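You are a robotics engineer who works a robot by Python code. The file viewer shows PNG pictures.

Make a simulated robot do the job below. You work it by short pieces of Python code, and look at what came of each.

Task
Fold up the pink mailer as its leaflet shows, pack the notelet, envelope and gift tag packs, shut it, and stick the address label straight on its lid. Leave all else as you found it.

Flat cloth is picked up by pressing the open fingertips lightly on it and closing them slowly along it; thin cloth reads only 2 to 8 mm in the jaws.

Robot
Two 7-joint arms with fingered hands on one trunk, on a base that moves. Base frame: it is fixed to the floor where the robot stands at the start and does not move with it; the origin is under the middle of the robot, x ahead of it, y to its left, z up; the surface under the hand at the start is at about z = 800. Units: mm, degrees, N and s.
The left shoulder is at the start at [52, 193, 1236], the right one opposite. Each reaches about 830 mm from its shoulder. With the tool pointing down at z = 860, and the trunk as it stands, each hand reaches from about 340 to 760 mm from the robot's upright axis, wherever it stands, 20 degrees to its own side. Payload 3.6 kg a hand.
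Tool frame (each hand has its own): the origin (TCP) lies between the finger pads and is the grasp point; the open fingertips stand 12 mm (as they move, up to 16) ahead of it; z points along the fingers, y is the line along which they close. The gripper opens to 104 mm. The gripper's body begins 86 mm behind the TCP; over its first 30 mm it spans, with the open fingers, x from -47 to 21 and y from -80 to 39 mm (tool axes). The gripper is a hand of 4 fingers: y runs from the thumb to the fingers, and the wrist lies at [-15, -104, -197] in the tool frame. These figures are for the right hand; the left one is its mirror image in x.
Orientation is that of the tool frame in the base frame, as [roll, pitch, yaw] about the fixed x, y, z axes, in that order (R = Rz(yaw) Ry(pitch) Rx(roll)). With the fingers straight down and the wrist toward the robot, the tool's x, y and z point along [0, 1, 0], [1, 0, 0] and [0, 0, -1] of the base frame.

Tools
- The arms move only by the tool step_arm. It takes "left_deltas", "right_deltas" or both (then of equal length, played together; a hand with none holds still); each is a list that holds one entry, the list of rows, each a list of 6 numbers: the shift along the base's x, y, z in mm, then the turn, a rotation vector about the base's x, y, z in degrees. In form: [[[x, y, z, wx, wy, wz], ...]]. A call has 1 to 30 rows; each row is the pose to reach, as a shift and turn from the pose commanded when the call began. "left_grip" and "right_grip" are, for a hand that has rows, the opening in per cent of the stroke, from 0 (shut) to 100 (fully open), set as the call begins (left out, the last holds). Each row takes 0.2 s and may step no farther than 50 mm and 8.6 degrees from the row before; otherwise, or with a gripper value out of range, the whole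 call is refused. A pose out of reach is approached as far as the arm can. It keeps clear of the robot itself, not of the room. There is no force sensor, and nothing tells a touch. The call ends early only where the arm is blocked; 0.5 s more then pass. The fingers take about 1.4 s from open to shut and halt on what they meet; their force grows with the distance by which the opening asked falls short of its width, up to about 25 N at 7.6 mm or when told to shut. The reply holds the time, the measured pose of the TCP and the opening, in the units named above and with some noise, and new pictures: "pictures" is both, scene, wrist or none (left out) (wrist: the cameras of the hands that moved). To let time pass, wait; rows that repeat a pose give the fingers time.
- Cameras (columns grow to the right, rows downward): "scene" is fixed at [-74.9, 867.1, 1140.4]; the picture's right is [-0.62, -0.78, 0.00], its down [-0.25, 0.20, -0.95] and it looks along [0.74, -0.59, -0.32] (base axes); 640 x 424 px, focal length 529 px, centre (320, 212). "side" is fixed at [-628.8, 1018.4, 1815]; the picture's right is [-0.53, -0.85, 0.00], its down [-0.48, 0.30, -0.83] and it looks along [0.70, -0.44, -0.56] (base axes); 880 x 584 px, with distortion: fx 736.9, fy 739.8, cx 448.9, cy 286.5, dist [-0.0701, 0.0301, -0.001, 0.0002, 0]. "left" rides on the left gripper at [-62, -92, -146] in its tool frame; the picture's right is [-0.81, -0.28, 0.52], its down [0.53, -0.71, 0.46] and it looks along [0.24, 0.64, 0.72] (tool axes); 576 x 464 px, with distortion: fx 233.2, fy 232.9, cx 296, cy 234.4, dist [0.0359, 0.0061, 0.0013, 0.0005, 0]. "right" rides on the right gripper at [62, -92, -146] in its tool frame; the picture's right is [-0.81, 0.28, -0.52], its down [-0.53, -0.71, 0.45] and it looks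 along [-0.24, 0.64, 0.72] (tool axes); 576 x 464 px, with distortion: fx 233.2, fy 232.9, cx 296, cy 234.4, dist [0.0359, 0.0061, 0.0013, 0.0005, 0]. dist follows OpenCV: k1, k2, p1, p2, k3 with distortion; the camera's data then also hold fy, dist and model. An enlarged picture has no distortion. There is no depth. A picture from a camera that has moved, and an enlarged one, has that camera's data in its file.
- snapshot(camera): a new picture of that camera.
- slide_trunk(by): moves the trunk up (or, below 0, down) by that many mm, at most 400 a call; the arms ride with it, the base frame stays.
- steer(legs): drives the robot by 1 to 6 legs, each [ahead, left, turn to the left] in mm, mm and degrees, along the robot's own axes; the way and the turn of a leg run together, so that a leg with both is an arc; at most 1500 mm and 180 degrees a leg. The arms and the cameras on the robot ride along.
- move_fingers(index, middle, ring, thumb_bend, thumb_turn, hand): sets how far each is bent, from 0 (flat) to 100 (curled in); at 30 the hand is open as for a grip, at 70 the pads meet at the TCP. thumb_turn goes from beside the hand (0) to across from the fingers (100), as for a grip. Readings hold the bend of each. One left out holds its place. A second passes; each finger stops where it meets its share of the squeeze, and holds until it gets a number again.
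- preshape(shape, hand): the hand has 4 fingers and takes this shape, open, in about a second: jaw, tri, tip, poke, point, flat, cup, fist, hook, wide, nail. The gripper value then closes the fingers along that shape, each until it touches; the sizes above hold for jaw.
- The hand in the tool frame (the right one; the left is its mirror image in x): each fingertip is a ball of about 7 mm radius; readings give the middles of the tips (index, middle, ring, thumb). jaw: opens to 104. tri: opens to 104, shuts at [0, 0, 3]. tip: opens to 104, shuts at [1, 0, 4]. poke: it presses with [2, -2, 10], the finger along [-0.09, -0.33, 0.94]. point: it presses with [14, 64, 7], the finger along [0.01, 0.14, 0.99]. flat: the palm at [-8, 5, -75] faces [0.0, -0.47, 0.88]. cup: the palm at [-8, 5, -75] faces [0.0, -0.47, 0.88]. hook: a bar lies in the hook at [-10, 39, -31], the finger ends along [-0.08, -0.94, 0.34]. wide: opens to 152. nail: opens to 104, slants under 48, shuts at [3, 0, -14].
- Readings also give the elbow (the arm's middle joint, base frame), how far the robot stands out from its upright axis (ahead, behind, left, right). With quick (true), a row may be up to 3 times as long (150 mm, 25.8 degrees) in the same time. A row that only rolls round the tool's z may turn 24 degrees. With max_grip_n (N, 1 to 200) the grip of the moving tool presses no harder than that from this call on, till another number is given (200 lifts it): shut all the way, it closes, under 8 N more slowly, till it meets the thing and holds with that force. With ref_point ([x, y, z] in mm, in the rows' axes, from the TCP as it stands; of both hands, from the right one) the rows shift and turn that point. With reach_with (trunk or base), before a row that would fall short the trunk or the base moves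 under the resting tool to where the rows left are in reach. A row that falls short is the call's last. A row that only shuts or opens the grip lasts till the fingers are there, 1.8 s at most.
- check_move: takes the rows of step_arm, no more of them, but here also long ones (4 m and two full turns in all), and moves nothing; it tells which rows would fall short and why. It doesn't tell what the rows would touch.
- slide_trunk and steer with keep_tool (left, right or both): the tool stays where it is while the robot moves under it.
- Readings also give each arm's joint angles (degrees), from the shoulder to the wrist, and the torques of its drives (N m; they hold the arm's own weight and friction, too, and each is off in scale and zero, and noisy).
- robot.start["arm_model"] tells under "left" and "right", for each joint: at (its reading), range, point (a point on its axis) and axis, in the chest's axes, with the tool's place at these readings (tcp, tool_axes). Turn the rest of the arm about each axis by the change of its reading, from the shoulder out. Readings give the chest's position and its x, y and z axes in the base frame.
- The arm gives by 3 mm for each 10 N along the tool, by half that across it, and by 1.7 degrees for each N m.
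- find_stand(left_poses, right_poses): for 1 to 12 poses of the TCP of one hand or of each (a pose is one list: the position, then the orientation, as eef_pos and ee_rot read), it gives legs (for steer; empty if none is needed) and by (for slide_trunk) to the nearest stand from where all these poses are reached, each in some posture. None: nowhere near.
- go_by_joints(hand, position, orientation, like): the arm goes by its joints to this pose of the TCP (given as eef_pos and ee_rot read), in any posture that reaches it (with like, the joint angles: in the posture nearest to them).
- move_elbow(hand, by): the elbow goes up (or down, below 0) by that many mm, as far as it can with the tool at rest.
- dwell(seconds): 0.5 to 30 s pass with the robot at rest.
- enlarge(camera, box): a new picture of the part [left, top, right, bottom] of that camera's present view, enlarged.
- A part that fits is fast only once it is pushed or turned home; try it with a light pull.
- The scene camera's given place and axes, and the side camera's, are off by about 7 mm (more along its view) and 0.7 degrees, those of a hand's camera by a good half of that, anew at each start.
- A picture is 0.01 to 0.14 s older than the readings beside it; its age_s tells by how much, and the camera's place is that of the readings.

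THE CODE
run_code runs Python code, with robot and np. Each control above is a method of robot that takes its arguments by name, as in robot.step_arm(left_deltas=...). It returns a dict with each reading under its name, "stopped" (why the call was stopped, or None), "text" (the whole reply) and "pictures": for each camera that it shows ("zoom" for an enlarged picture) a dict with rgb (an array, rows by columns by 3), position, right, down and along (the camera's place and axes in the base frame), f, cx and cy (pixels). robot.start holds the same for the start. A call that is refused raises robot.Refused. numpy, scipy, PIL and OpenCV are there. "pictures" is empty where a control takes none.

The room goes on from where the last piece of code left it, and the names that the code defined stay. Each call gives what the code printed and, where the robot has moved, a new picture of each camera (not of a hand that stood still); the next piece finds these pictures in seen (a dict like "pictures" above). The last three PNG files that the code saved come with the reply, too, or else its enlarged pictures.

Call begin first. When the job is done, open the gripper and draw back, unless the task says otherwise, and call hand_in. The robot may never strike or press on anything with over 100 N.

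Request:
begin()

```text
The code runs in /workdir/runs/start0.
time_s: 0.0
left_eef_pos: [442.2, 362.4, 1029.1]
left_ee_rot: [-180.0, 0.0, 90.0]
left_width: 103.8
left_shape: jaw
left_bend: [30.0, 30.0, 30.0, 30.0, 97.0]
left_fingertips: [[-6.8, 57.5, 4.0], [10.5, 59.2, 3.0], [28.8, 60.1, -0.1], [-0.4, -59.3, 2.3]]
left_joint angles: [31.6, 51.5, 13.5, 122.4, 51.9, -93.7, 17.3]
left_joint torques: [7.6, 9.45, 4.98, 3.33, -0.11, 0.63, 0.03]
left_elbow: [112.9, 441.7, 1058.1]
right_eef_pos: [507.1, -55.1, 1027.7]
right_ee_rot: [179.9, 0.1, 90.0]
right_width: 103.7
right_shape: jaw
right_bend: [30.0, 30.0, 30.0, 30.0, 97.0]
right_fingertips: [[5.3, 57.8, 3.3], [-11.1, 58.8, 4.1], [-27.5, 58.7, -0.8], [-0.7, -58.9, 1.3]]
right_joint angles: [84.3, 29.4, -60.4, 115.0, -142.6, 100.3, -114.7]
right_joint torques: [14.23, 0.34, 4.58, 4.37, -0.8, -0.17, -0.07]
right_elbow: [310.2, -324.2, 1120.3]
trunk travel left (down, up): [-464.0, 72.0]
robot x, y, heading: [2.3, 1.1, -0.0]
stands out: [584.0, 260.0, 516.0, 395.0]
chest position: [33.4, -0.1, 1243.4]
chest axes: [[0.9314, 0.0, -0.364], [0.0, 1.0, 0.0], [0.364, 0.0, 0.9314]]
at 0 s; pictures: scene, right, left, side
```

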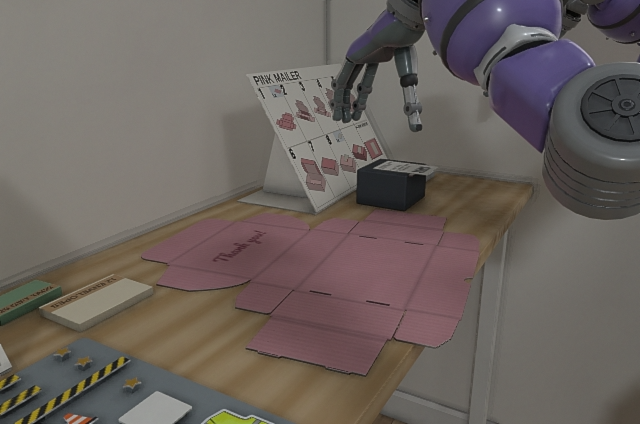

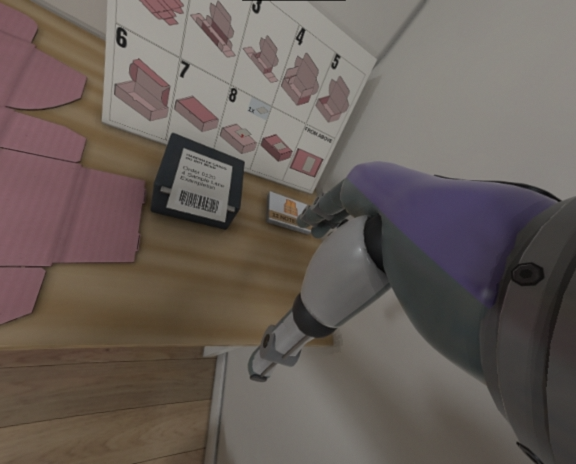

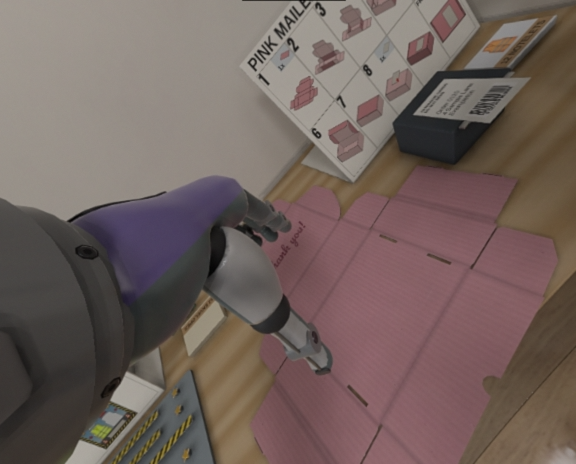

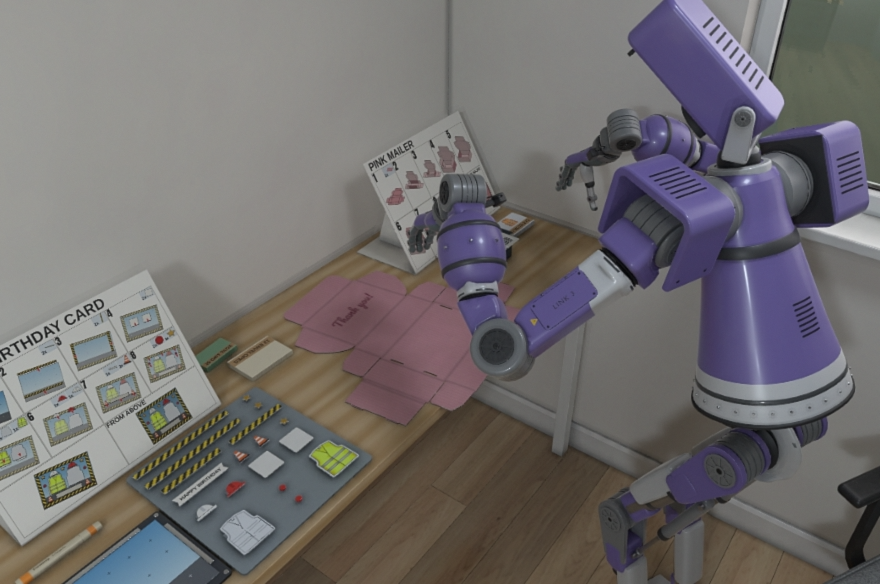

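```python
from PIL import Image
import time
print(robot.start.keys())
print(robot.start['arm_model'])
def save(p,name):
    Image.fromarray(np.asarray(p['rgb']).astype(np.uint8)).save(name)
r=robot.enlarge(camera='right',box=[95,0,385,200]); save(r['pictures']['zoom'],'a.png')
print({k:(v if k!='rgb' else v.shape) for k,v in r['pictures']['zoom'].items()})
r=robot.enlarge(camera='left',box=[235,0,485,190]); save(r['pictures']['zoom'],'b.png')
r=robot.enlarge(camera='scene',box=[235,55,445,220]); save(r['pictures']['zoom'],'c.png')
```

```text
dict_keys(['stopped', 'text', 'time_s', 'left_eef_pos', 'left_ee_rot', 'left_width', 'left_shape', 'left_bend', 'left_fingertips', 'left_joint angles', 'left_joint torques', 'left_elbow', 'right_eef_pos', 'right_ee_rot', 'right_width', 'right_shape', 'right_bend', 'right_fingertips', 'right_joint angles', 'right_joint torques', 'right_elbow', 'trunk travel left (down, up)', 'robot x, y, heading', 'stands out', 'chest position', 'chest axes', 'pictures', 'arm_model'])
{'left': {'at': [31.59, 51.54, 13.47, 122.38, 51.87, -93.74, 17.31], 'range': [[-66.0, 170.0], [-23.0, 147.0], [-147.0, 147.0], [2.0, 144.0], [-164.0, 164.0], [-115.0, 115.0], [-172.0, 172.0]], 'point': [[20.0, 124.6, 0.0], [20.0, 192.6, 0.0], [50.5, 265.9, -49.6], [143.0, 441.2, -145.9], [203.4, 435.3, -70.7], [290.5, 377.2, 94.9], [337.3, 377.2, 66.0]], 'axis': [[0.0, -1.0, 0.0], [0.8518, 0.0, 0.5239], [-0.3258, -0.7831, 0.5297], [0.5974, -0.6048, -0.5266], [-0.4444, 0.297, -0.8452], [-0.1563, -0.9547, -0.2533], [-0.8512, 0.0001, 0.5249]], 'slides': [False, False, False, False, False, False, False], 'tcp': [459.5, 362.2, -50.9], 'tool_axes': [[0.0001, 1.0, 0.0], [0.9314, -0.0001, 0.3639], [0.3639, 0.0, -0.9314]]}, 'right': {'at': [84.31, 29.37, -60.42, 114.97, -142.61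, 100.29, -114.68], 'range': [[-66.0, 170.0], [-23.0, 147.0], [-147.0, 147.0], [2.0, 144.0], [-164.0, 164.0], [-115.0, 115.0], [-172.0, 172.0]], 'point': [[20.0, -124.6, 0.0], [20.0, -192.6, 0.0], [101.2, -238.5, -8.1], [304.4, -323.5, -13.9], [338.9, -244.8, 30.2], [351.2, -69.7, 117.1], [398.1, -69.7, 88.3]], 'axis': [[0.0, -1.0, 0.0], [-0.0991, 0.0, -0.9951], [0.8672, -0.4904, -0.0864], [-0.1547, -0.4301, 0.8894], [0.063, 0.8941, 0.4434], [-0.4758, 0.4174, -0.7742], [0.8519, -0.0002, -0.5237]], 'slides': [False, False, False, False, False, False, False], 'tcp': [520.5, -54.7, -28.4], 'tool_axes': [[0.0, 1.0, -0.0003], [0.9309, 0.0001, 0.3652], [0.3652, -0.0003, -0.9309]]}}
{'position': array([ 416.4,    7.5, 1174.4]), 'right': array([ 0.2757, -0.8106,  0.5167]), 'down': array([-0.7131, -0.5329, -0.4555]), 'along': array([ 0.6446, -0.2428, -0.725 ]), 'f': 472.9, 'cx': 396.5, 'cy': 458.7, 'age_s': 0.042, 'rgb': (461, 576, 3)}
at 0 s; pictures: a.png, b.png, c.png
```

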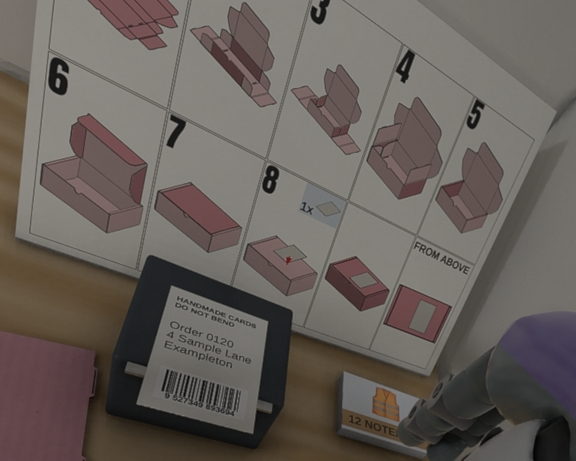

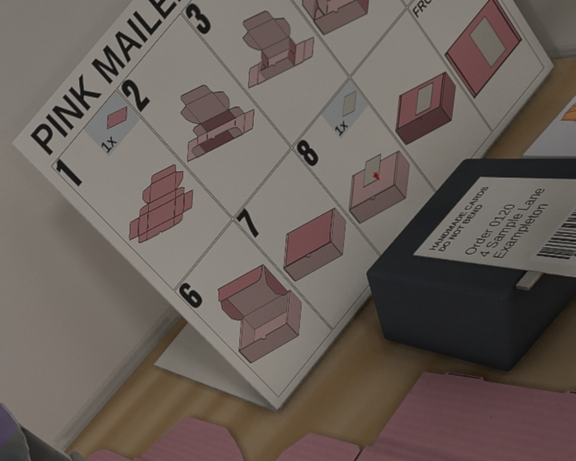

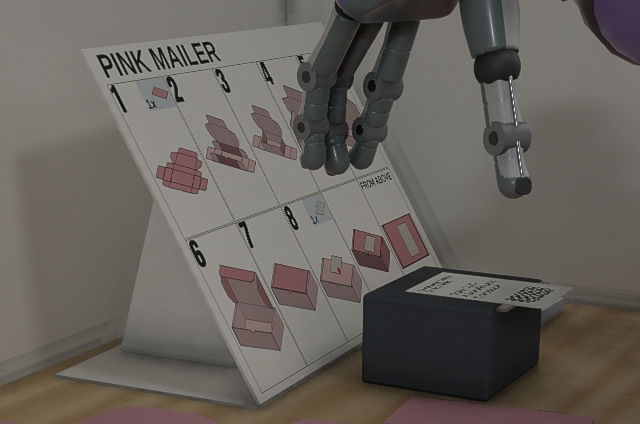

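```python
def zoom(cam,box,name=None):
    r=robot.enlarge(camera=cam,box=box); p=r['pictures']['zoom']
    if name: save(p,name)
    return p
zoom('right',[180,0,290,88],'a.png')
zoom('right',[265,40,365,130],'b.png')
zoom('right',[105,45,225,140],'c.png')
```

```text
at 0 s; pictures: a.png, b.png, c.png
```

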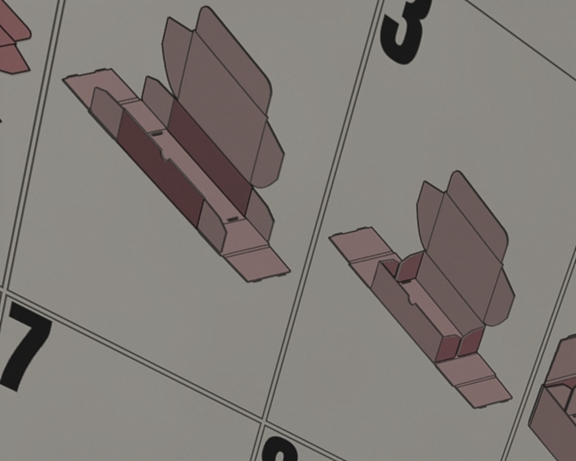

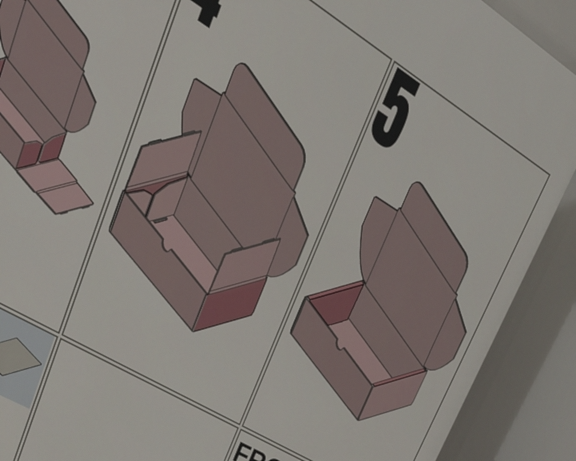

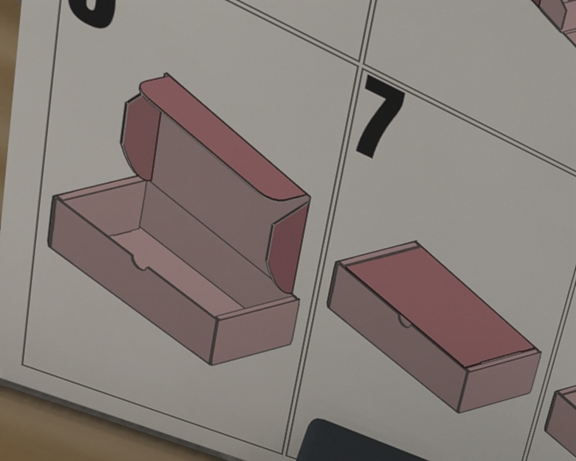

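```python
zoom('scene',[130,190,490,400],'a.png')
zoom('side',[270,240,540,440],'b.png')
zoom('right',[215,85,345,195],'c.png')
```

```text
at 0 s; pictures: a.png, b.png, c.png
```

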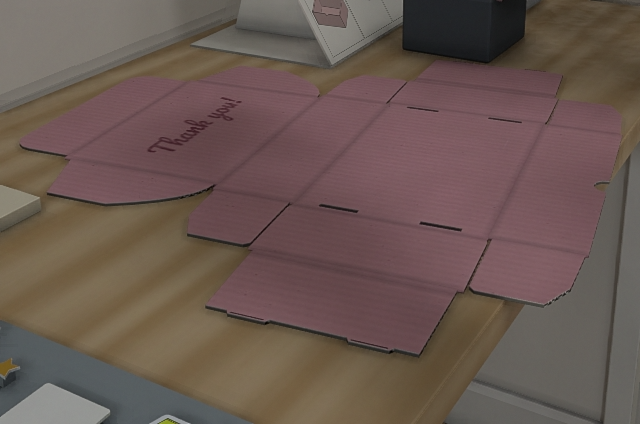

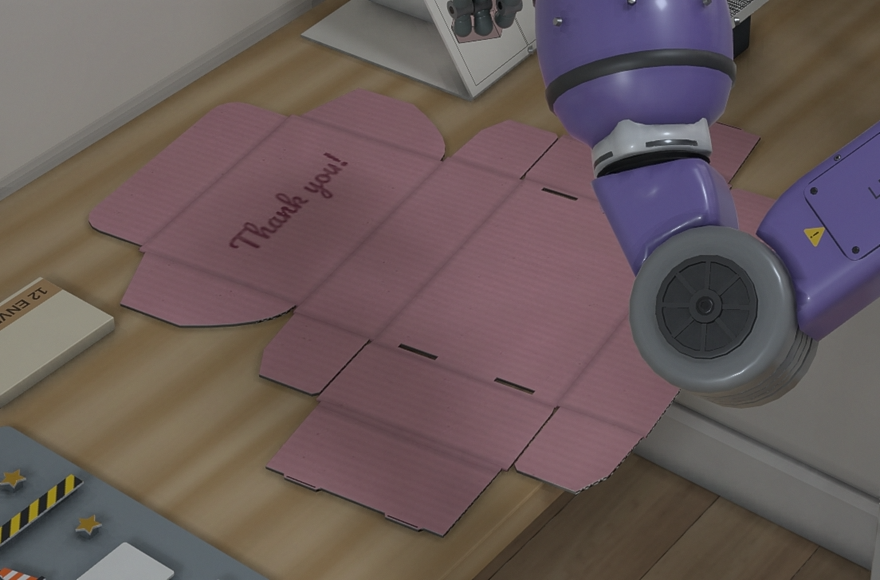

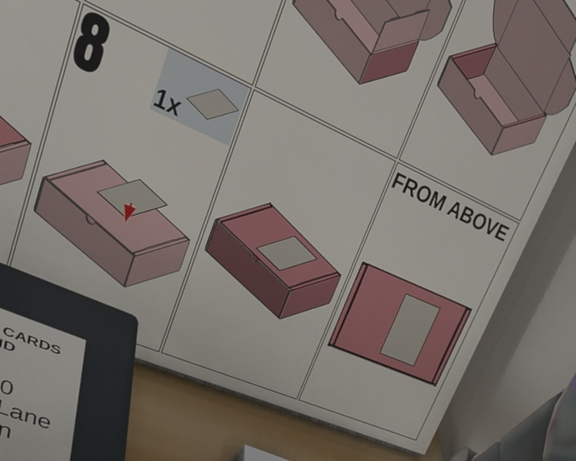

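```python
import cv2
from scipy.spatial.transform import Rotation as Rot
for k,p in robot.start['pictures'].items():
    print(k,{a:(b if a!='rgb' else b.shape) for a,b in p.items()})
def camK(p):
    fx=p['f']; fy=p.get('fy',fx)
    d=np.array(p.get('dist',[0,0,0,0,0]),float)
    return np.array([[fx,0,p['cx']],[0,fy,p['cy']],[0,0,1.]]),d
def camR(p):
    return np.array([p['right'],p['down'],p['along']],float)
def proj(p,P):
    P=np.atleast_2d(np.asarray(P,float)); K,d=camK(p)
    c=(P-np.asarray(p['position']))@camR(p).T
    x=c[:,0]/c[:,2]; y=c[:,1]/c[:,2]; r2=x*x+y*y
    k=1+d[0]*r2+d[1]*r2**2+d[4]*r2**3
    xd=x*k+2*d[2]*x*y+d[3]*(r2+2*x*x); yd=y*k+d[2]*(r2+2*y*y)+2*d[3]*x*y
    uv=np.stack([K[0,0]*xd+K[0,2],K[1,1]*yd+K[1,2]],1)
    uv[c[:,2]<=1]=-1e4
    return uv
def ray(p,uv):
    K,d=camK(p)
    n=cv2.undistortPoints(np.array(uv,float).reshape(-1,1,2),K,d).reshape(-1,2)
    v=np.c_[n,np.ones(len(n))]@camR(p)
    return v/np.linalg.norm(v,axis=1,keepdims=True)
def onz(p,uv,z):
    v=ray(p,uv); o=np.asarray(p['position'],float)
    return o+v*((z-o[2])/v[:,2])[:,None]
def tri(obs):
    A=np.zeros((3,3));b=np.zeros(3)
    for p,uv in obs:
        v=ray(p,uv)[0];M=np.eye(3)-np.outer(v,v);A+=M;b+=M@np.asarray(p['position'],float)
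    X=np.linalg.solve(A,b)
    return X,[float(np.linalg.norm(np.cross(ray(p,uv)[0],X-p['position']))) for p,uv in obs]
def ortho(p,z,xr,yr,s=1.5,name=None,grid=50):
    # image: up=+x, left=+y
    H=int((xr[1]-xr[0])*s);W=int((yr[1]-yr[0])*s)
    X,Y=np.meshgrid(xr[1]-(np.arange(H)+.5)/s,yr[1]-(np.arange(W)+.5)/s,indexing='ij')
    uv=proj(p,np.c_[X.ravel(),Y.ravel(),np.full(X.size,z)]).astype(np.float32)
    im=cv2.remap(np.asarray(p['rgb']).astype(np.uint8),uv[:,0].reshape(H,W),uv[:,1].reshape(H,W),cv2.INTER_CUBIC)
    im=np.clip(im.astype(float)*1.5,0,255).astype(np.uint8)
    if grid:
        for x in range(int(np.ceil(xr[0]/grid))*grid,int(xr[1]),grid):
            v=int((xr[1]-x)*s); cv2.putText(im,str(x),(0,v),0,.4,(255,255,0),1)
            for y in range(int(np.ceil(yr[0]/grid))*grid,int(yr[1]),grid):
                u=int((yr[1]-y)*s); cv2.drawMarker(im,(u,v),(0,255,255),0,5,1)
        for y in range(int(np.ceil(yr[0]/grid))*grid,int(yr[1]),grid):
            u=int((yr[1]-y)*s); cv2.putText(im,str(y),(u-10,H-3),0,.4,(255,255,0),1)
    if name: Image.fromarray(im).save(name)
    return im
S=robot.start['pictures']
ortho(S['scene'],800,(250,900),(-300,750),1.0,'a.png')
ortho(S['side'],800,(250,900),(-300,750),1.0,'b.png')
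a=ortho(S['left'],800,(250,900),(-300,750),1.0)
b=ortho(S['right'],800,(250,900),(-300,750),1.0)
Image.fromarray(np.vstack([a,b])).save('c.png')
```

```text
scene {'position': array([ -74.9,  867.1, 1140.4]), 'right': array([-0.6214, -0.7835,  0.    ]), 'down': array([-0.2512,  0.1993, -0.9472]), 'along': array([ 0.7421, -0.5886, -0.3206]), 'f': 529.0, 'cx': 320.0, 'cy': 212.0, 'age_s': 0.081, 'rgb': (424, 640, 3)}
right {'position': array([ 416.4,    7.5, 1174.4]), 'right': array([ 0.2757, -0.8106,  0.5167]), 'down': array([-0.7131, -0.5329, -0.4555]), 'along': array([ 0.6446, -0.2428, -0.725 ]), 'f': 233.2, 'cx': 296.0, 'cy': 234.4, 'fy': 232.9, 'dist': array([0.0359, 0.0061, 0.0013, 0.0005, 0.    ]), 'model': 'radial', 'age_s': 0.042, 'rgb': (464, 576, 3)}
left {'position': array([ 349.9,  300.1, 1174.8]), 'right': array([-0.2756, -0.81  , -0.5176]), 'down': array([-0.7122,  0.5337, -0.456 ]), 'along': array([ 0.6456,  0.243 , -0.724 ]), 'f': 233.2, 'cx': 296.0, 'cy': 234.4, 'fy': 232.9, 'dist': array([0.0359, 0.0061, 0.0013, 0.0005, 0.    ]), 'model': 'radial', 'age_s': 0.035, 'rgb': (464, 576, 3)}
side {'position': array([-628.8, 1018.4, 1815. ]), 'right': array([-0.5321, -0.8467,  0.    ]), 'down': array([-0.4777,  0.3002, -0.8256]), 'along': array([ 0.699 , -0.4393, -0.5642]), 'f': 736.9, 'cx': 448.9, 'cy': 286.5, 'fy': 739.8, 'dist': array([-0.0701,  0.0301, -0.001 ,  0.0002,  0.    ]), 'model': 'radial', 'age_s': 0.115, 'rgb': (584, 880, 3)}
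at 0 s; pictures: a.png, b.png, c.png
```

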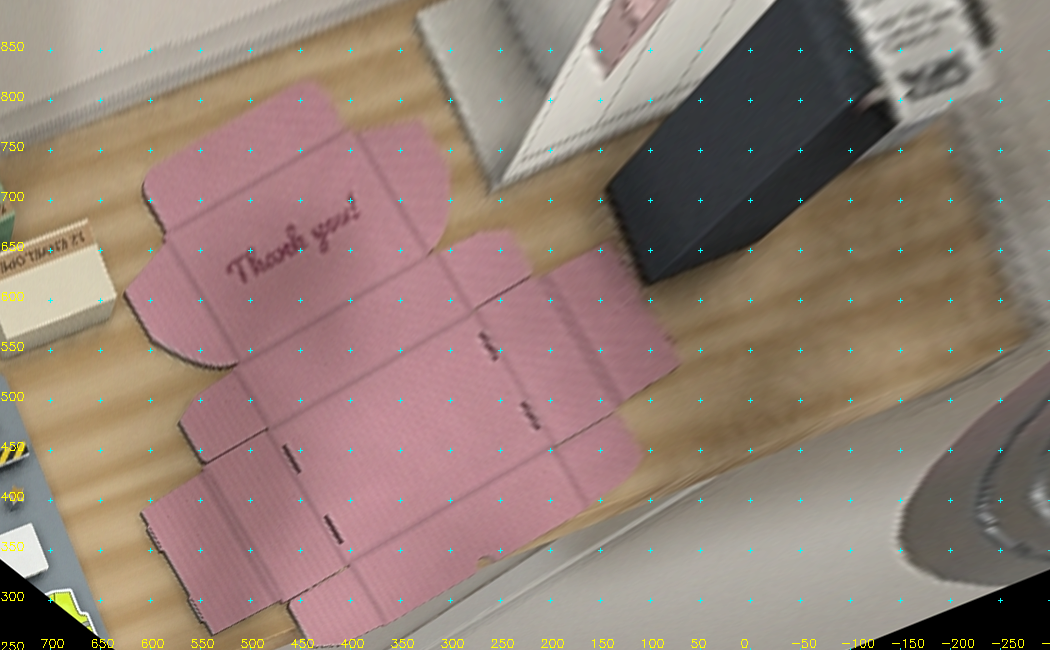

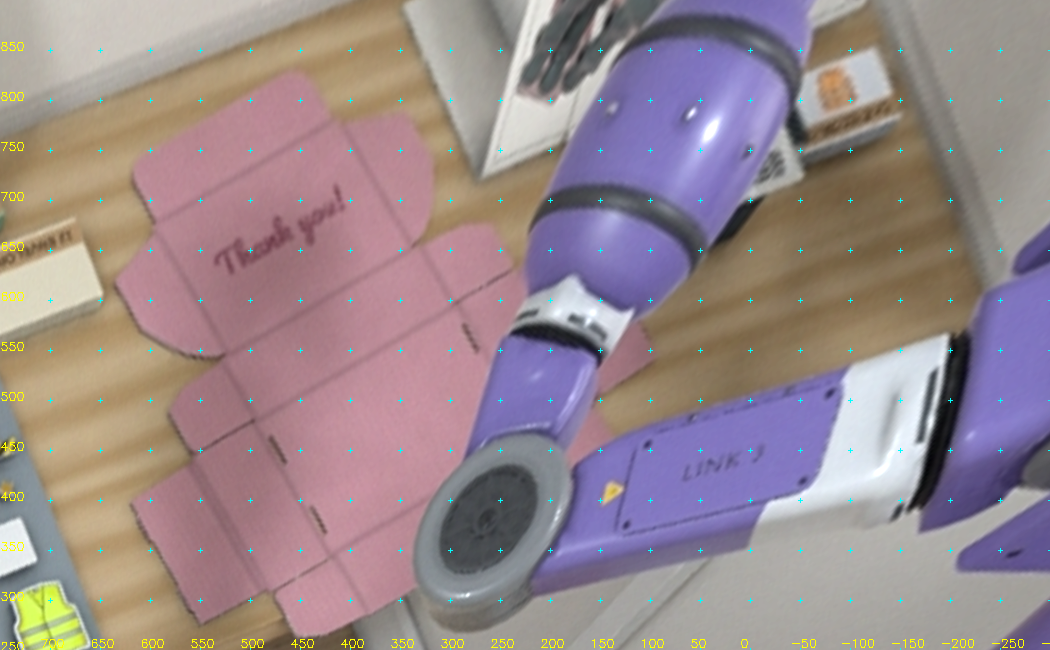

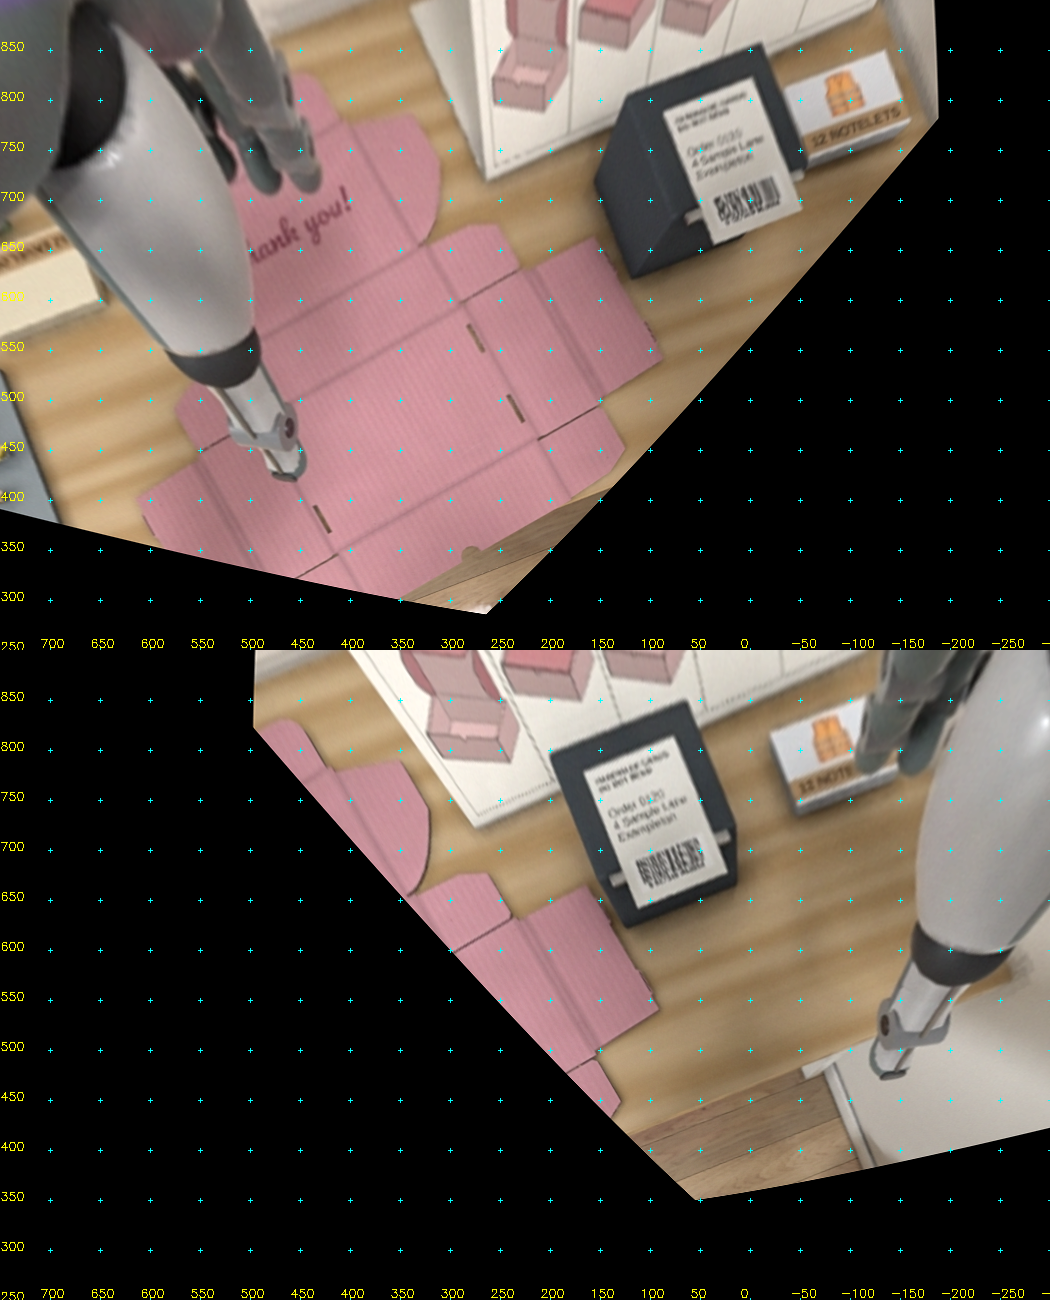

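```python
lib=r'''
import numpy as np, cv2, time, pickle
from PIL import Image
from scipy.spatial.transform import Rotation as Rot
np.set_printoptions(precision=1,suppress=True,linewidth=150)
def rpy2R(a): return Rot.from_euler('xyz',a,degrees=True).as_matrix()
def R2rpy(R): return Rot.from_matrix(R).as_euler('xyz',degrees=True)
def rv(v): return Rot.from_rotvec(np.asarray(v,float),degrees=True).as_matrix()
def Rx(a): return rv([a,0,0])
def Ry(a): return rv([0,a,0])
def Rz(a): return rv([0,0,a])
def rlog(R): return Rot.from_matrix(R).as_rotvec(degrees=True)
RD=np.array([[0,1,0],[1,0,0],[0,0,-1.]]).T
'''
exec(lib)
last=robot.start
def meas(h,r=None):
    r=r or last
    return np.array(r[h+'_eef_pos'],float),rpy2R(r[h+'_ee_rot'])
cmd={h:(meas(h)[0],RD.copy()) for h in('left','right')}
print(robot.start['text'])
print('chair',onz(S['side'],[[840,490],[860,503],[879,480]],650),onz(S['side'],[[830,578]],480))
print('edge side',onz(S['side'],[[250,583],[400,447],[430,421],[600,243]],800))
print('edge right',onz(S['right'],[[0,345],[200,345],[330,340]],800))
print('edge scene',onz(S['scene'],[[362,423],[412,345],[533,185]],800))
zoom('side',[520,344,880,584],'a.png');zoom('side',[0,250,400,584],'b.png');
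```

```text
time_s: 0.0
left_eef_pos: [442.2, 362.4, 1029.1]
left_ee_rot: [-180.0, 0.0, 90.0]
left_width: 103.8
left_shape: jaw
left_bend: [30.0, 30.0, 30.0, 30.0, 97.0]
left_fingertips: [[-6.8, 57.5, 4.0], [10.5, 59.2, 3.0], [28.8, 60.1, -0.1], [-0.4, -59.3, 2.3]]
left_joint angles: [31.6, 51.5, 13.5, 122.4, 51.9, -93.7, 17.3]
left_joint torques: [7.6, 9.45, 4.98, 3.33, -0.11, 0.63, 0.03]
left_elbow: [112.9, 441.7, 1058.1]
right_eef_pos: [507.1, -55.1, 1027.7]
right_ee_rot: [179.9, 0.1, 90.0]
right_width: 103.7
right_shape: jaw
right_bend: [30.0, 30.0, 30.0, 30.0, 97.0]
right_fingertips: [[5.3, 57.8, 3.3], [-11.1, 58.8, 4.1], [-27.5, 58.7, -0.8], [-0.7, -58.9, 1.3]]
right_joint angles: [84.3, 29.4, -60.4, 115.0, -142.6, 100.3, -114.7]
right_joint torques: [14.23, 0.34, 4.58, 4.37, -0.8, -0.17, -0.07]
right_elbow: [310.2, -324.2, 1120.3]
trunk travel left (down, up): [-464.0, 72.0]
robot x, y, heading: [2.3, 1.1, -0.0]
stands out: [584.0, 260.0, 516.0, 395.0]
chest position: [33.4, -0.1, 1243.4]
chest axes: [[0.9314, 0.0, -0.364], [0.0, 1.0, 0.0], [0.364, 0.0, 0.9314]]
chair [[-225.9 -172.2  650. ]
 [-268.4 -176.7  650. ]
 [-255.  -264.2  650. ]] [[-297.3 -121.4  480. ]]
edge side [[ 104.   923.   800. ]
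 [ 231.1  585.3  800. ]
 [ 259.6  503.2  800. ]
 [ 587.4 -224.1  800. ]]
edge right [[ 417.4  124.9  800. ]
 [ 481.5  -45.7  800. ]
 [ 576.  -254.8  800. ]]
edge scene [[ 213.9  588.6  800. ]
 [ 272.9  456.   800. ]
 [ 556.1 -276.   800. ]]
at 0 s; pictures: a.png, b.png
```

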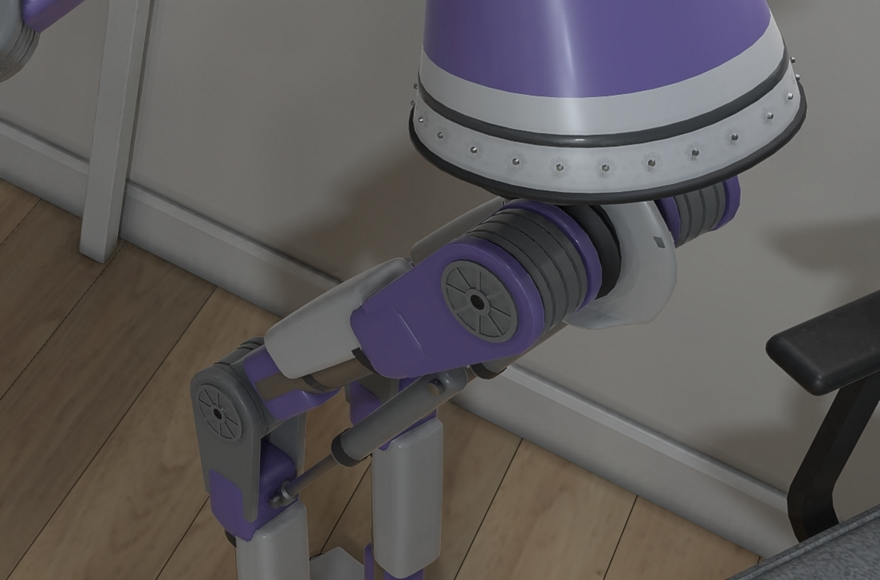

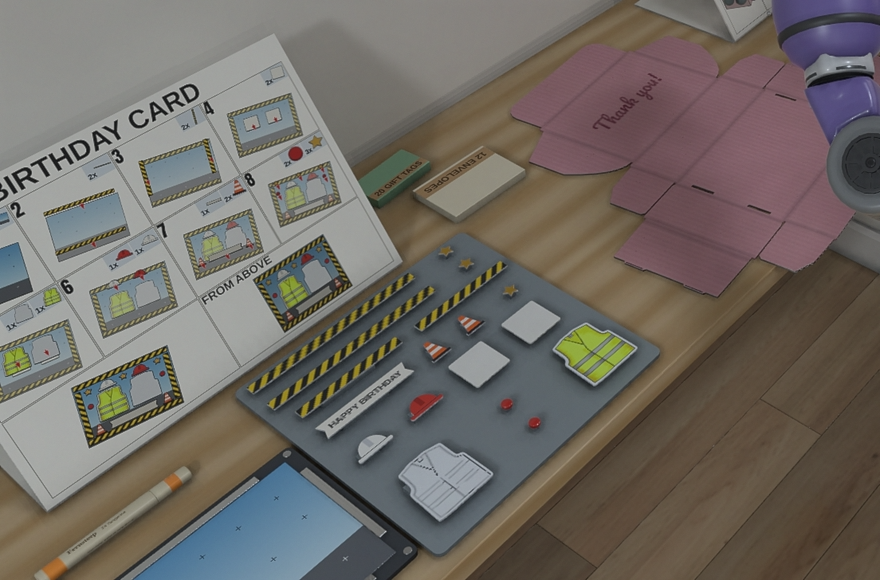

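```python
last=robot.steer(legs=[[-25,135,0],[0,20,22]])
print(last['text'])
```

```text
time_s: 3.1
left_eef_pos: [245.3, 654.6, 1028.3]
left_ee_rot: [180.0, 0.0, 112.2]
left_width: 103.7
left_shape: jaw
left_bend: [30.0, 30.0, 30.0, 30.0, 97.0]
left_fingertips: [[-6.8, 57.5, 4.0], [10.5, 59.2, 3.0], [28.8, 60.1, -0.1], [-0.4, -59.3, 2.3]]
left_joint angles: [31.6, 51.5, 13.5, 122.4, 51.9, -93.7, 17.3]
left_joint torques: [8.07, 9.7, 4.94, 3.27, -0.21, 0.58, 0.05]
left_elbow: [-91.8, 601.8, 1053.8]
right_eef_pos: [462.4, 294.0, 1027.0]
right_ee_rot: [179.9, 0.0, 112.2]
right_width: 103.7
right_shape: jaw
right_bend: [30.0, 30.0, 30.0, 30.0, 97.0]
right_fingertips: [[5.3, 57.8, 3.3], [-11.1, 58.8, 4.1], [-27.5, 58.7, -0.8], [-0.7, -58.9, 1.3]]
right_joint angles: [84.3, 29.4, -60.4, 115.0, -142.6, 100.3, -114.7]
right_joint torques: [13.81, 0.95, 4.92, 5.04, -0.81, -0.24, -0.07]
right_elbow: [381.4, -32.2, 1121.1]
trunk travel left (down, up): [-464.0, 72.0]
robot x, y, heading: [-31.1, 151.0, 22.3]
stands out: [584.0, 260.0, 516.0, 395.0]
chest position: [2.1, 163.4, 1244.1]
chest axes: [[0.8623, 0.3521, -0.3641], [-0.378, 0.9258, 0.0002], [0.3371, 0.1374, 0.9314]]
at 3 s; pictures: scene, right, left, side
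```

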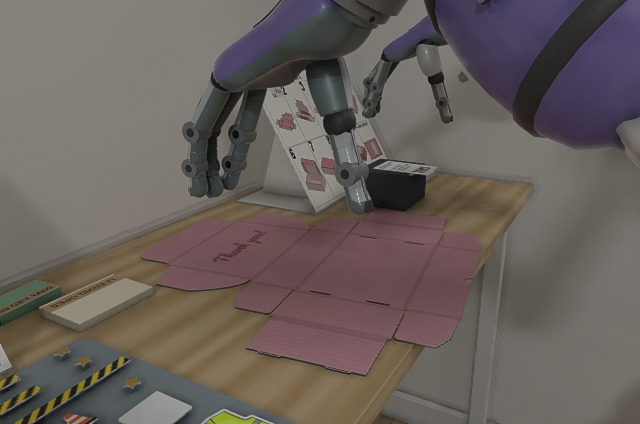

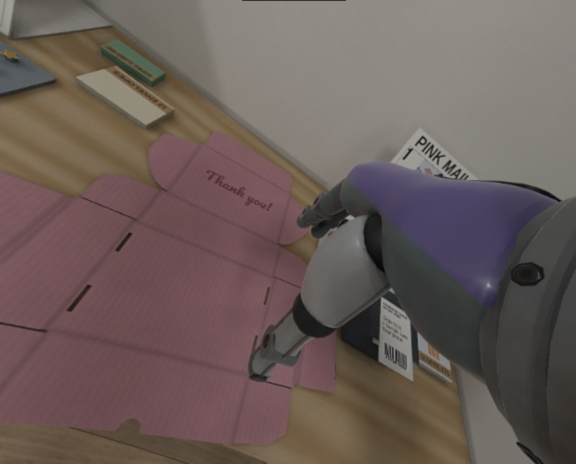

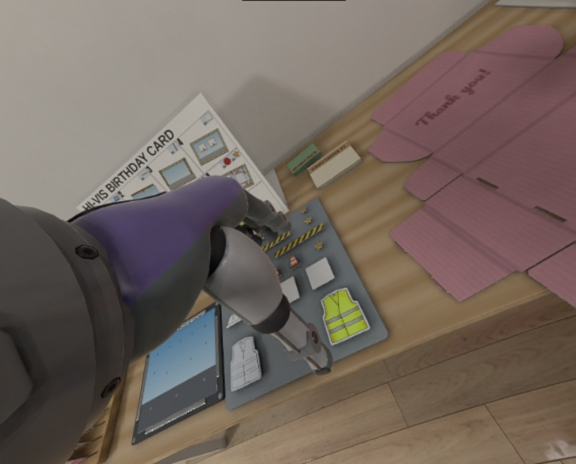

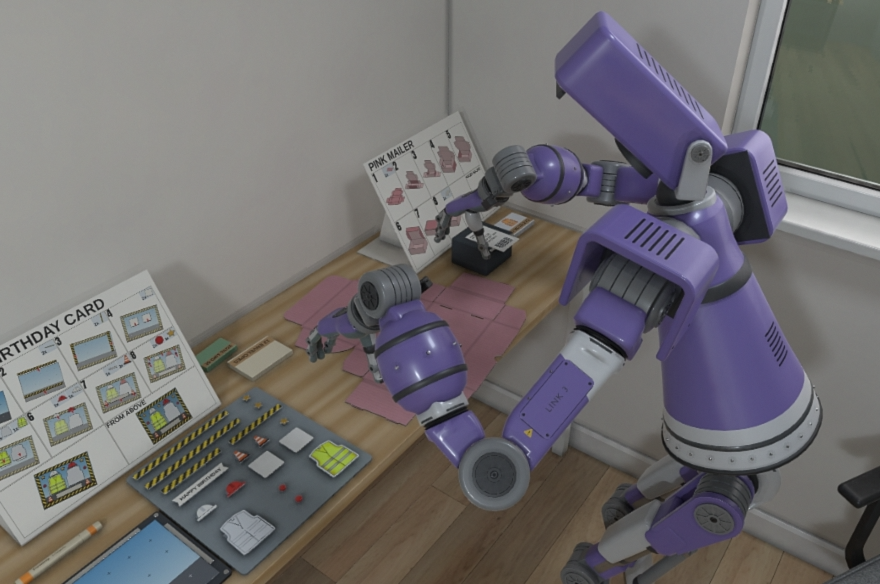

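```python
lib2=r'''
TH=22.3; RW=Rz(TH)   # work axes in base
def toW(p): return np.asarray(p,float)@RW
def toB(p): return np.asarray(p,float)@RW.T
def meas(h,r=None):
    r=r or last
    return toW(r[h+'_eef_pos']),RW.T@rpy2R(r[h+'_ee_rot'])
def sync(h=None):
    for k in ([h] if h else ['left','right']): cmd[k]=meas(k)
def tips(h,r=None):
    r=r or last
    p,R=meas(h,r); return p+np.array(r[h+'_fingertips'])@R.T
CAL={}
def W(p,name=None):
    q=dict(p)
    for k in('position','right','down','along'): q[k]=toW(p[k])
    if name in CAL:
        c=CAL[name]; R=camR(q)
        q['position']=q['position']+c[:3]@R
        R2=rv(c[3:6])@R
        q['right'],q['down'],q['along']=R2
    return q
def snap(cam):
    r=robot.snapshot(camera=cam); return W(r['pictures'][cam],cam)
def zoom(cam,box,name=None):
    box=[int(round(b)) for b in box]
    r=robot.enlarge(camera=cam,box=box); p=W(r['pictures']['zoom'],cam)
    if name: save(p,name)
    return p
def save(p,name,g=1.35):
    Image.fromarray(np.clip(np.asarray(p['rgb']).astype(float)*g,0,255).astype(np.uint8)).save(name)
def _interp(a,b,t):
    return a[0]+(b[0]-a[0])*t, rv(rlog(b[1]@a[1].T)*t)@a[1]
def _n(a,b,step,ast):
    return max(1,int(np.ceil(max(np.linalg.norm(b[0]-a[0])/step,np.linalg.norm(rlog(b[1]@a[1].T))/ast)-1e-6)))
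def _norm(h,ws):
    if ws is None: return None
    if isinstance(ws,tuple): ws=[ws]
    out=[];R=cmd[h][1]
    for w in ws:
        if isinstance(w,tuple): p,R=w
        else: p=w
        out.append((np.array(p,float),np.array(R,float)))
    return out
def rowsof(h,ps):
    p0,R0=cmd[h]
    return [[float(x) for x in np.r_[toB(p-p0),toB(rlog(R@R0.T))]] for p,R in ps]
def move(left=None,right=None,step=30,ast=7,lg=None,rg=None,hold=0,quiet=False,**kw):
    global last
    wp={h:_norm(h,w) for h,w in(('left',left),('right',right)) if w is not None}
    m=max(len(w) for w in wp.values())
    for h in wp: wp[h]=wp[h]+[wp[h][-1]]*(m-len(wp[h]))
    seq={h:[] for h in wp}; cur={h:cmd[h] for h in wp}
    for i in range(m):
        n=max(_n(cur[h],wp[h][i],step,ast) for h in wp)
        for h in wp:
            seq[h]+=[_interp(cur[h],wp[h][i],(k+1)/n) for k in range(n)]; cur[h]=wp[h][i]
    for h in wp: seq[h]+=[seq[h][-1]]*hold
    N=len(next(iter(seq.values()))); ok=True
    for s in range(0,N,30):
        a=dict(kw)
        for h in wp:
            a[h+'_deltas']=[rowsof(h,seq[h][s:s+30])]
        if s==0:
            if lg is not None: a['left_grip']=lg
            if rg is not None: a['right_grip']=rg
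        last=robot.step_arm(**a)
        for h in wp: cmd[h]=seq[h][s:s+30][-1]
        extra=[l for l in last['text'].split('\n') if l.split(':')[0] not in last]
        if last['stopped'] or extra: print('!!',last['stopped'],extra)
        if last['stopped']:
            for h in wp: sync(h)
            ok=False;break
    for h in wp:
        p,R=meas(h); e=p-cmd[h][0]; ea=rlog(R@cmd[h][1].T)
        if not quiet or np.linalg.norm(e)>6: print(h,'at',p,'err',e,ea,'w',last[h+'_width'],'J',np.round(last[h+'_joint angles']).astype(int))
        if np.linalg.norm(e)>25: ok=False; sync(h); print('resynced')
    return ok
def check(h,ws):
    r=robot.check_move(**{h+'_deltas':[rowsof(h,_norm(h,ws))]}); return r['text']
def goj(h,p,R,like=None):
    global last
    a=dict(hand=h,position=[float(x) for x in toB(p)],orientation=[float(x) for x in R2rpy(RW@R)])
    if like is not None: a['like']=[float(x) for x in like]
    last=robot.go_by_joints(**a); cmd[h]=(np.array(p,float),R.copy())
    q,Q=meas(h); print(h,'goj',last['stopped'],q,q-p,rlog(Q@R.T),np.round(last[h+'_joint angles']).astype(int))
    if last['stopped']: sync(h)
def shape(h,s):
    global last
    last=robot.preshape(shape=s,hand=h); print(h,s,last[h+'_bend'],last[h+'_fingertips'])
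def fing(h,**k):
    global last
    last=robot.move_fingers(hand=h,**k); print(h,last[h+'_bend'],last[h+'_fingertips'])
def dwell(t=0.5):
    global last
    last=robot.dwell(seconds=t)
def ortho(p,z,xr,yr,s=1.5,name=None,grid=50,g=1.5):
    H=int((xr[1]-xr[0])*s);Wd=int((yr[1]-yr[0])*s)
    X,Y=np.meshgrid(xr[1]-(np.arange(H)+.5)/s,yr[1]-(np.arange(Wd)+.5)/s,indexing='ij')
    uv=proj(p,np.c_[X.ravel(),Y.ravel(),np.full(X.size,z)]).astype(np.float32)
    im=cv2.remap(np.asarray(p['rgb']).astype(np.uint8),uv[:,0].reshape(H,Wd),uv[:,1].reshape(H,Wd),cv2.INTER_CUBIC)
    im=np.clip(im.astype(float)*g,0,255).astype(np.uint8)
    if grid:
        for x in range(int(np.ceil(xr[0]/grid))*grid,int(xr[1]),grid):
            v=int((xr[1]-x)*s); cv2.putText(im,str(x),(0,v),0,.4,(255,255,0),1)
            for y in range(int(np.ceil(yr[0]/grid))*grid,int(yr[1]),grid):
                u=int((yr[1]-y)*s); cv2.drawMarker(im,(u,v),(0,255,255),0,5,1)
        for y in range(int(np.ceil(yr[0]/grid))*grid,int(yr[1]),grid):
            u=int((yr[1]-y)*s); cv2.putText(im,str(y),(u-10,H-3),0,.4,(255,255,0),1)
    if name: Image.fromarray(im).save(name)
    return im
'''
exec(lib2)
sync()
print(cmd)
views=[('left',W(S['left'])),('right',W(S['right'])),('left',snap('left')),('right',snap('right'))]
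zoom('scene',[160,0,460,225],'a.png')
ortho(views[3][1],800,(350,1050),(-300,700),1.0,'b.png');
print(toW([-31.1,151,0]))
```

```text
{'left': (array([ 475.3,  512.6, 1028.3]), array([[ 0.,  1.,  0.],
       [ 1., -0., -0.],
       [ 0.,  0., -1.]])), 'right': (array([ 539.4,   96.6, 1027. ]), array([[ 0.,  1.,  0.],
       [ 1., -0., -0.],
       [ 0.,  0., -1.]]))}
[ 28.5 151.5   0. ]
at 3 s; pictures: a.png, b.png
```

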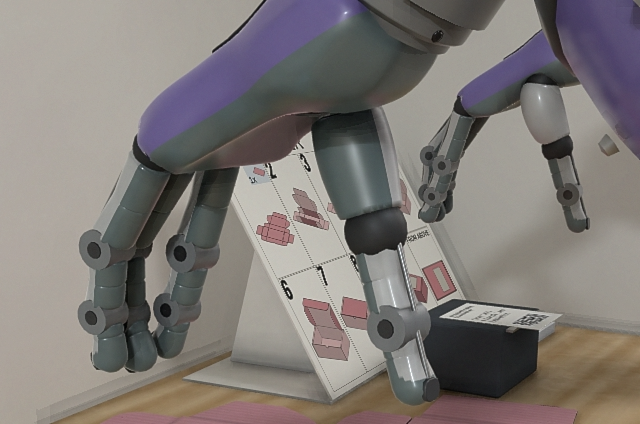

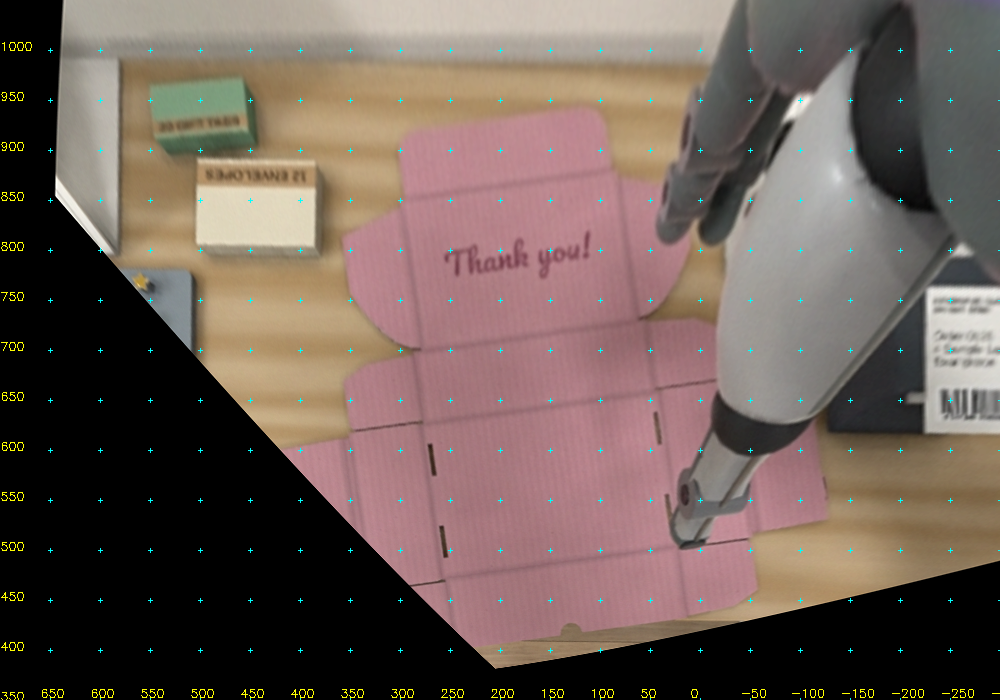

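```python
def ori(yaw=0,pitch=0,roll=0): return Rz(yaw)@Ry(-pitch)@Rx(roll)@RD
V=np.array
def rawview(h):
    r=robot.snapshot(camera=h); views.append((h,W(r['pictures'][h])))
poses=[(((520,420,980),ori(-30)),((520,-60,980),ori(30))),
       (((560,380,930),ori(-60,-10)),((540,-20,930),ori(60,-10))),
       (((640,380,950),ori(-15,-10)),((620,40,950),ori(15,-10))),
       (((520,340,900),ori(0,0,-15)),((500,20,900),ori(0,0,15))),
       (((600,400,1000),ori(-80,-10)),((560,-40,1000),ori(80,-10))),
      ]
for l,r_ in poses:
    if not move(left=l,right=r_,step=45,ast=8): break
    dwell(0.5); rawview('left'); rawview('right')
print(len(views))
```

```text
left at [519.8 421.4 980.8] err [-0.2  1.4  0.8] [-0.1  0.2 -0. ] w 103.7 J [ 43  45  -6 111  59 -85  -6]
right at [520.1 -63.5 983.5] err [ 0.1 -3.5  3.5] [-0.1 -0.2  0. ] w 103.8 J [  72   64  -54  116 -115   61 -163]
left at [539.7 400.4 954.6] err [-20.3  20.4  24.6] [-3.6 -3.4 14.7] w 103.7 J [ 53  42 -16 100  63 -87 -22]
resynced
right at [527.2 -50.3 966.3] err [-12.8 -30.3  36.3] [  4.8  -5.  -20.4] w 103.8 J [  86   62  -71  110 -107   57 -173]
resynced
6
at 6 s; pictures: scene, right, left, side
```

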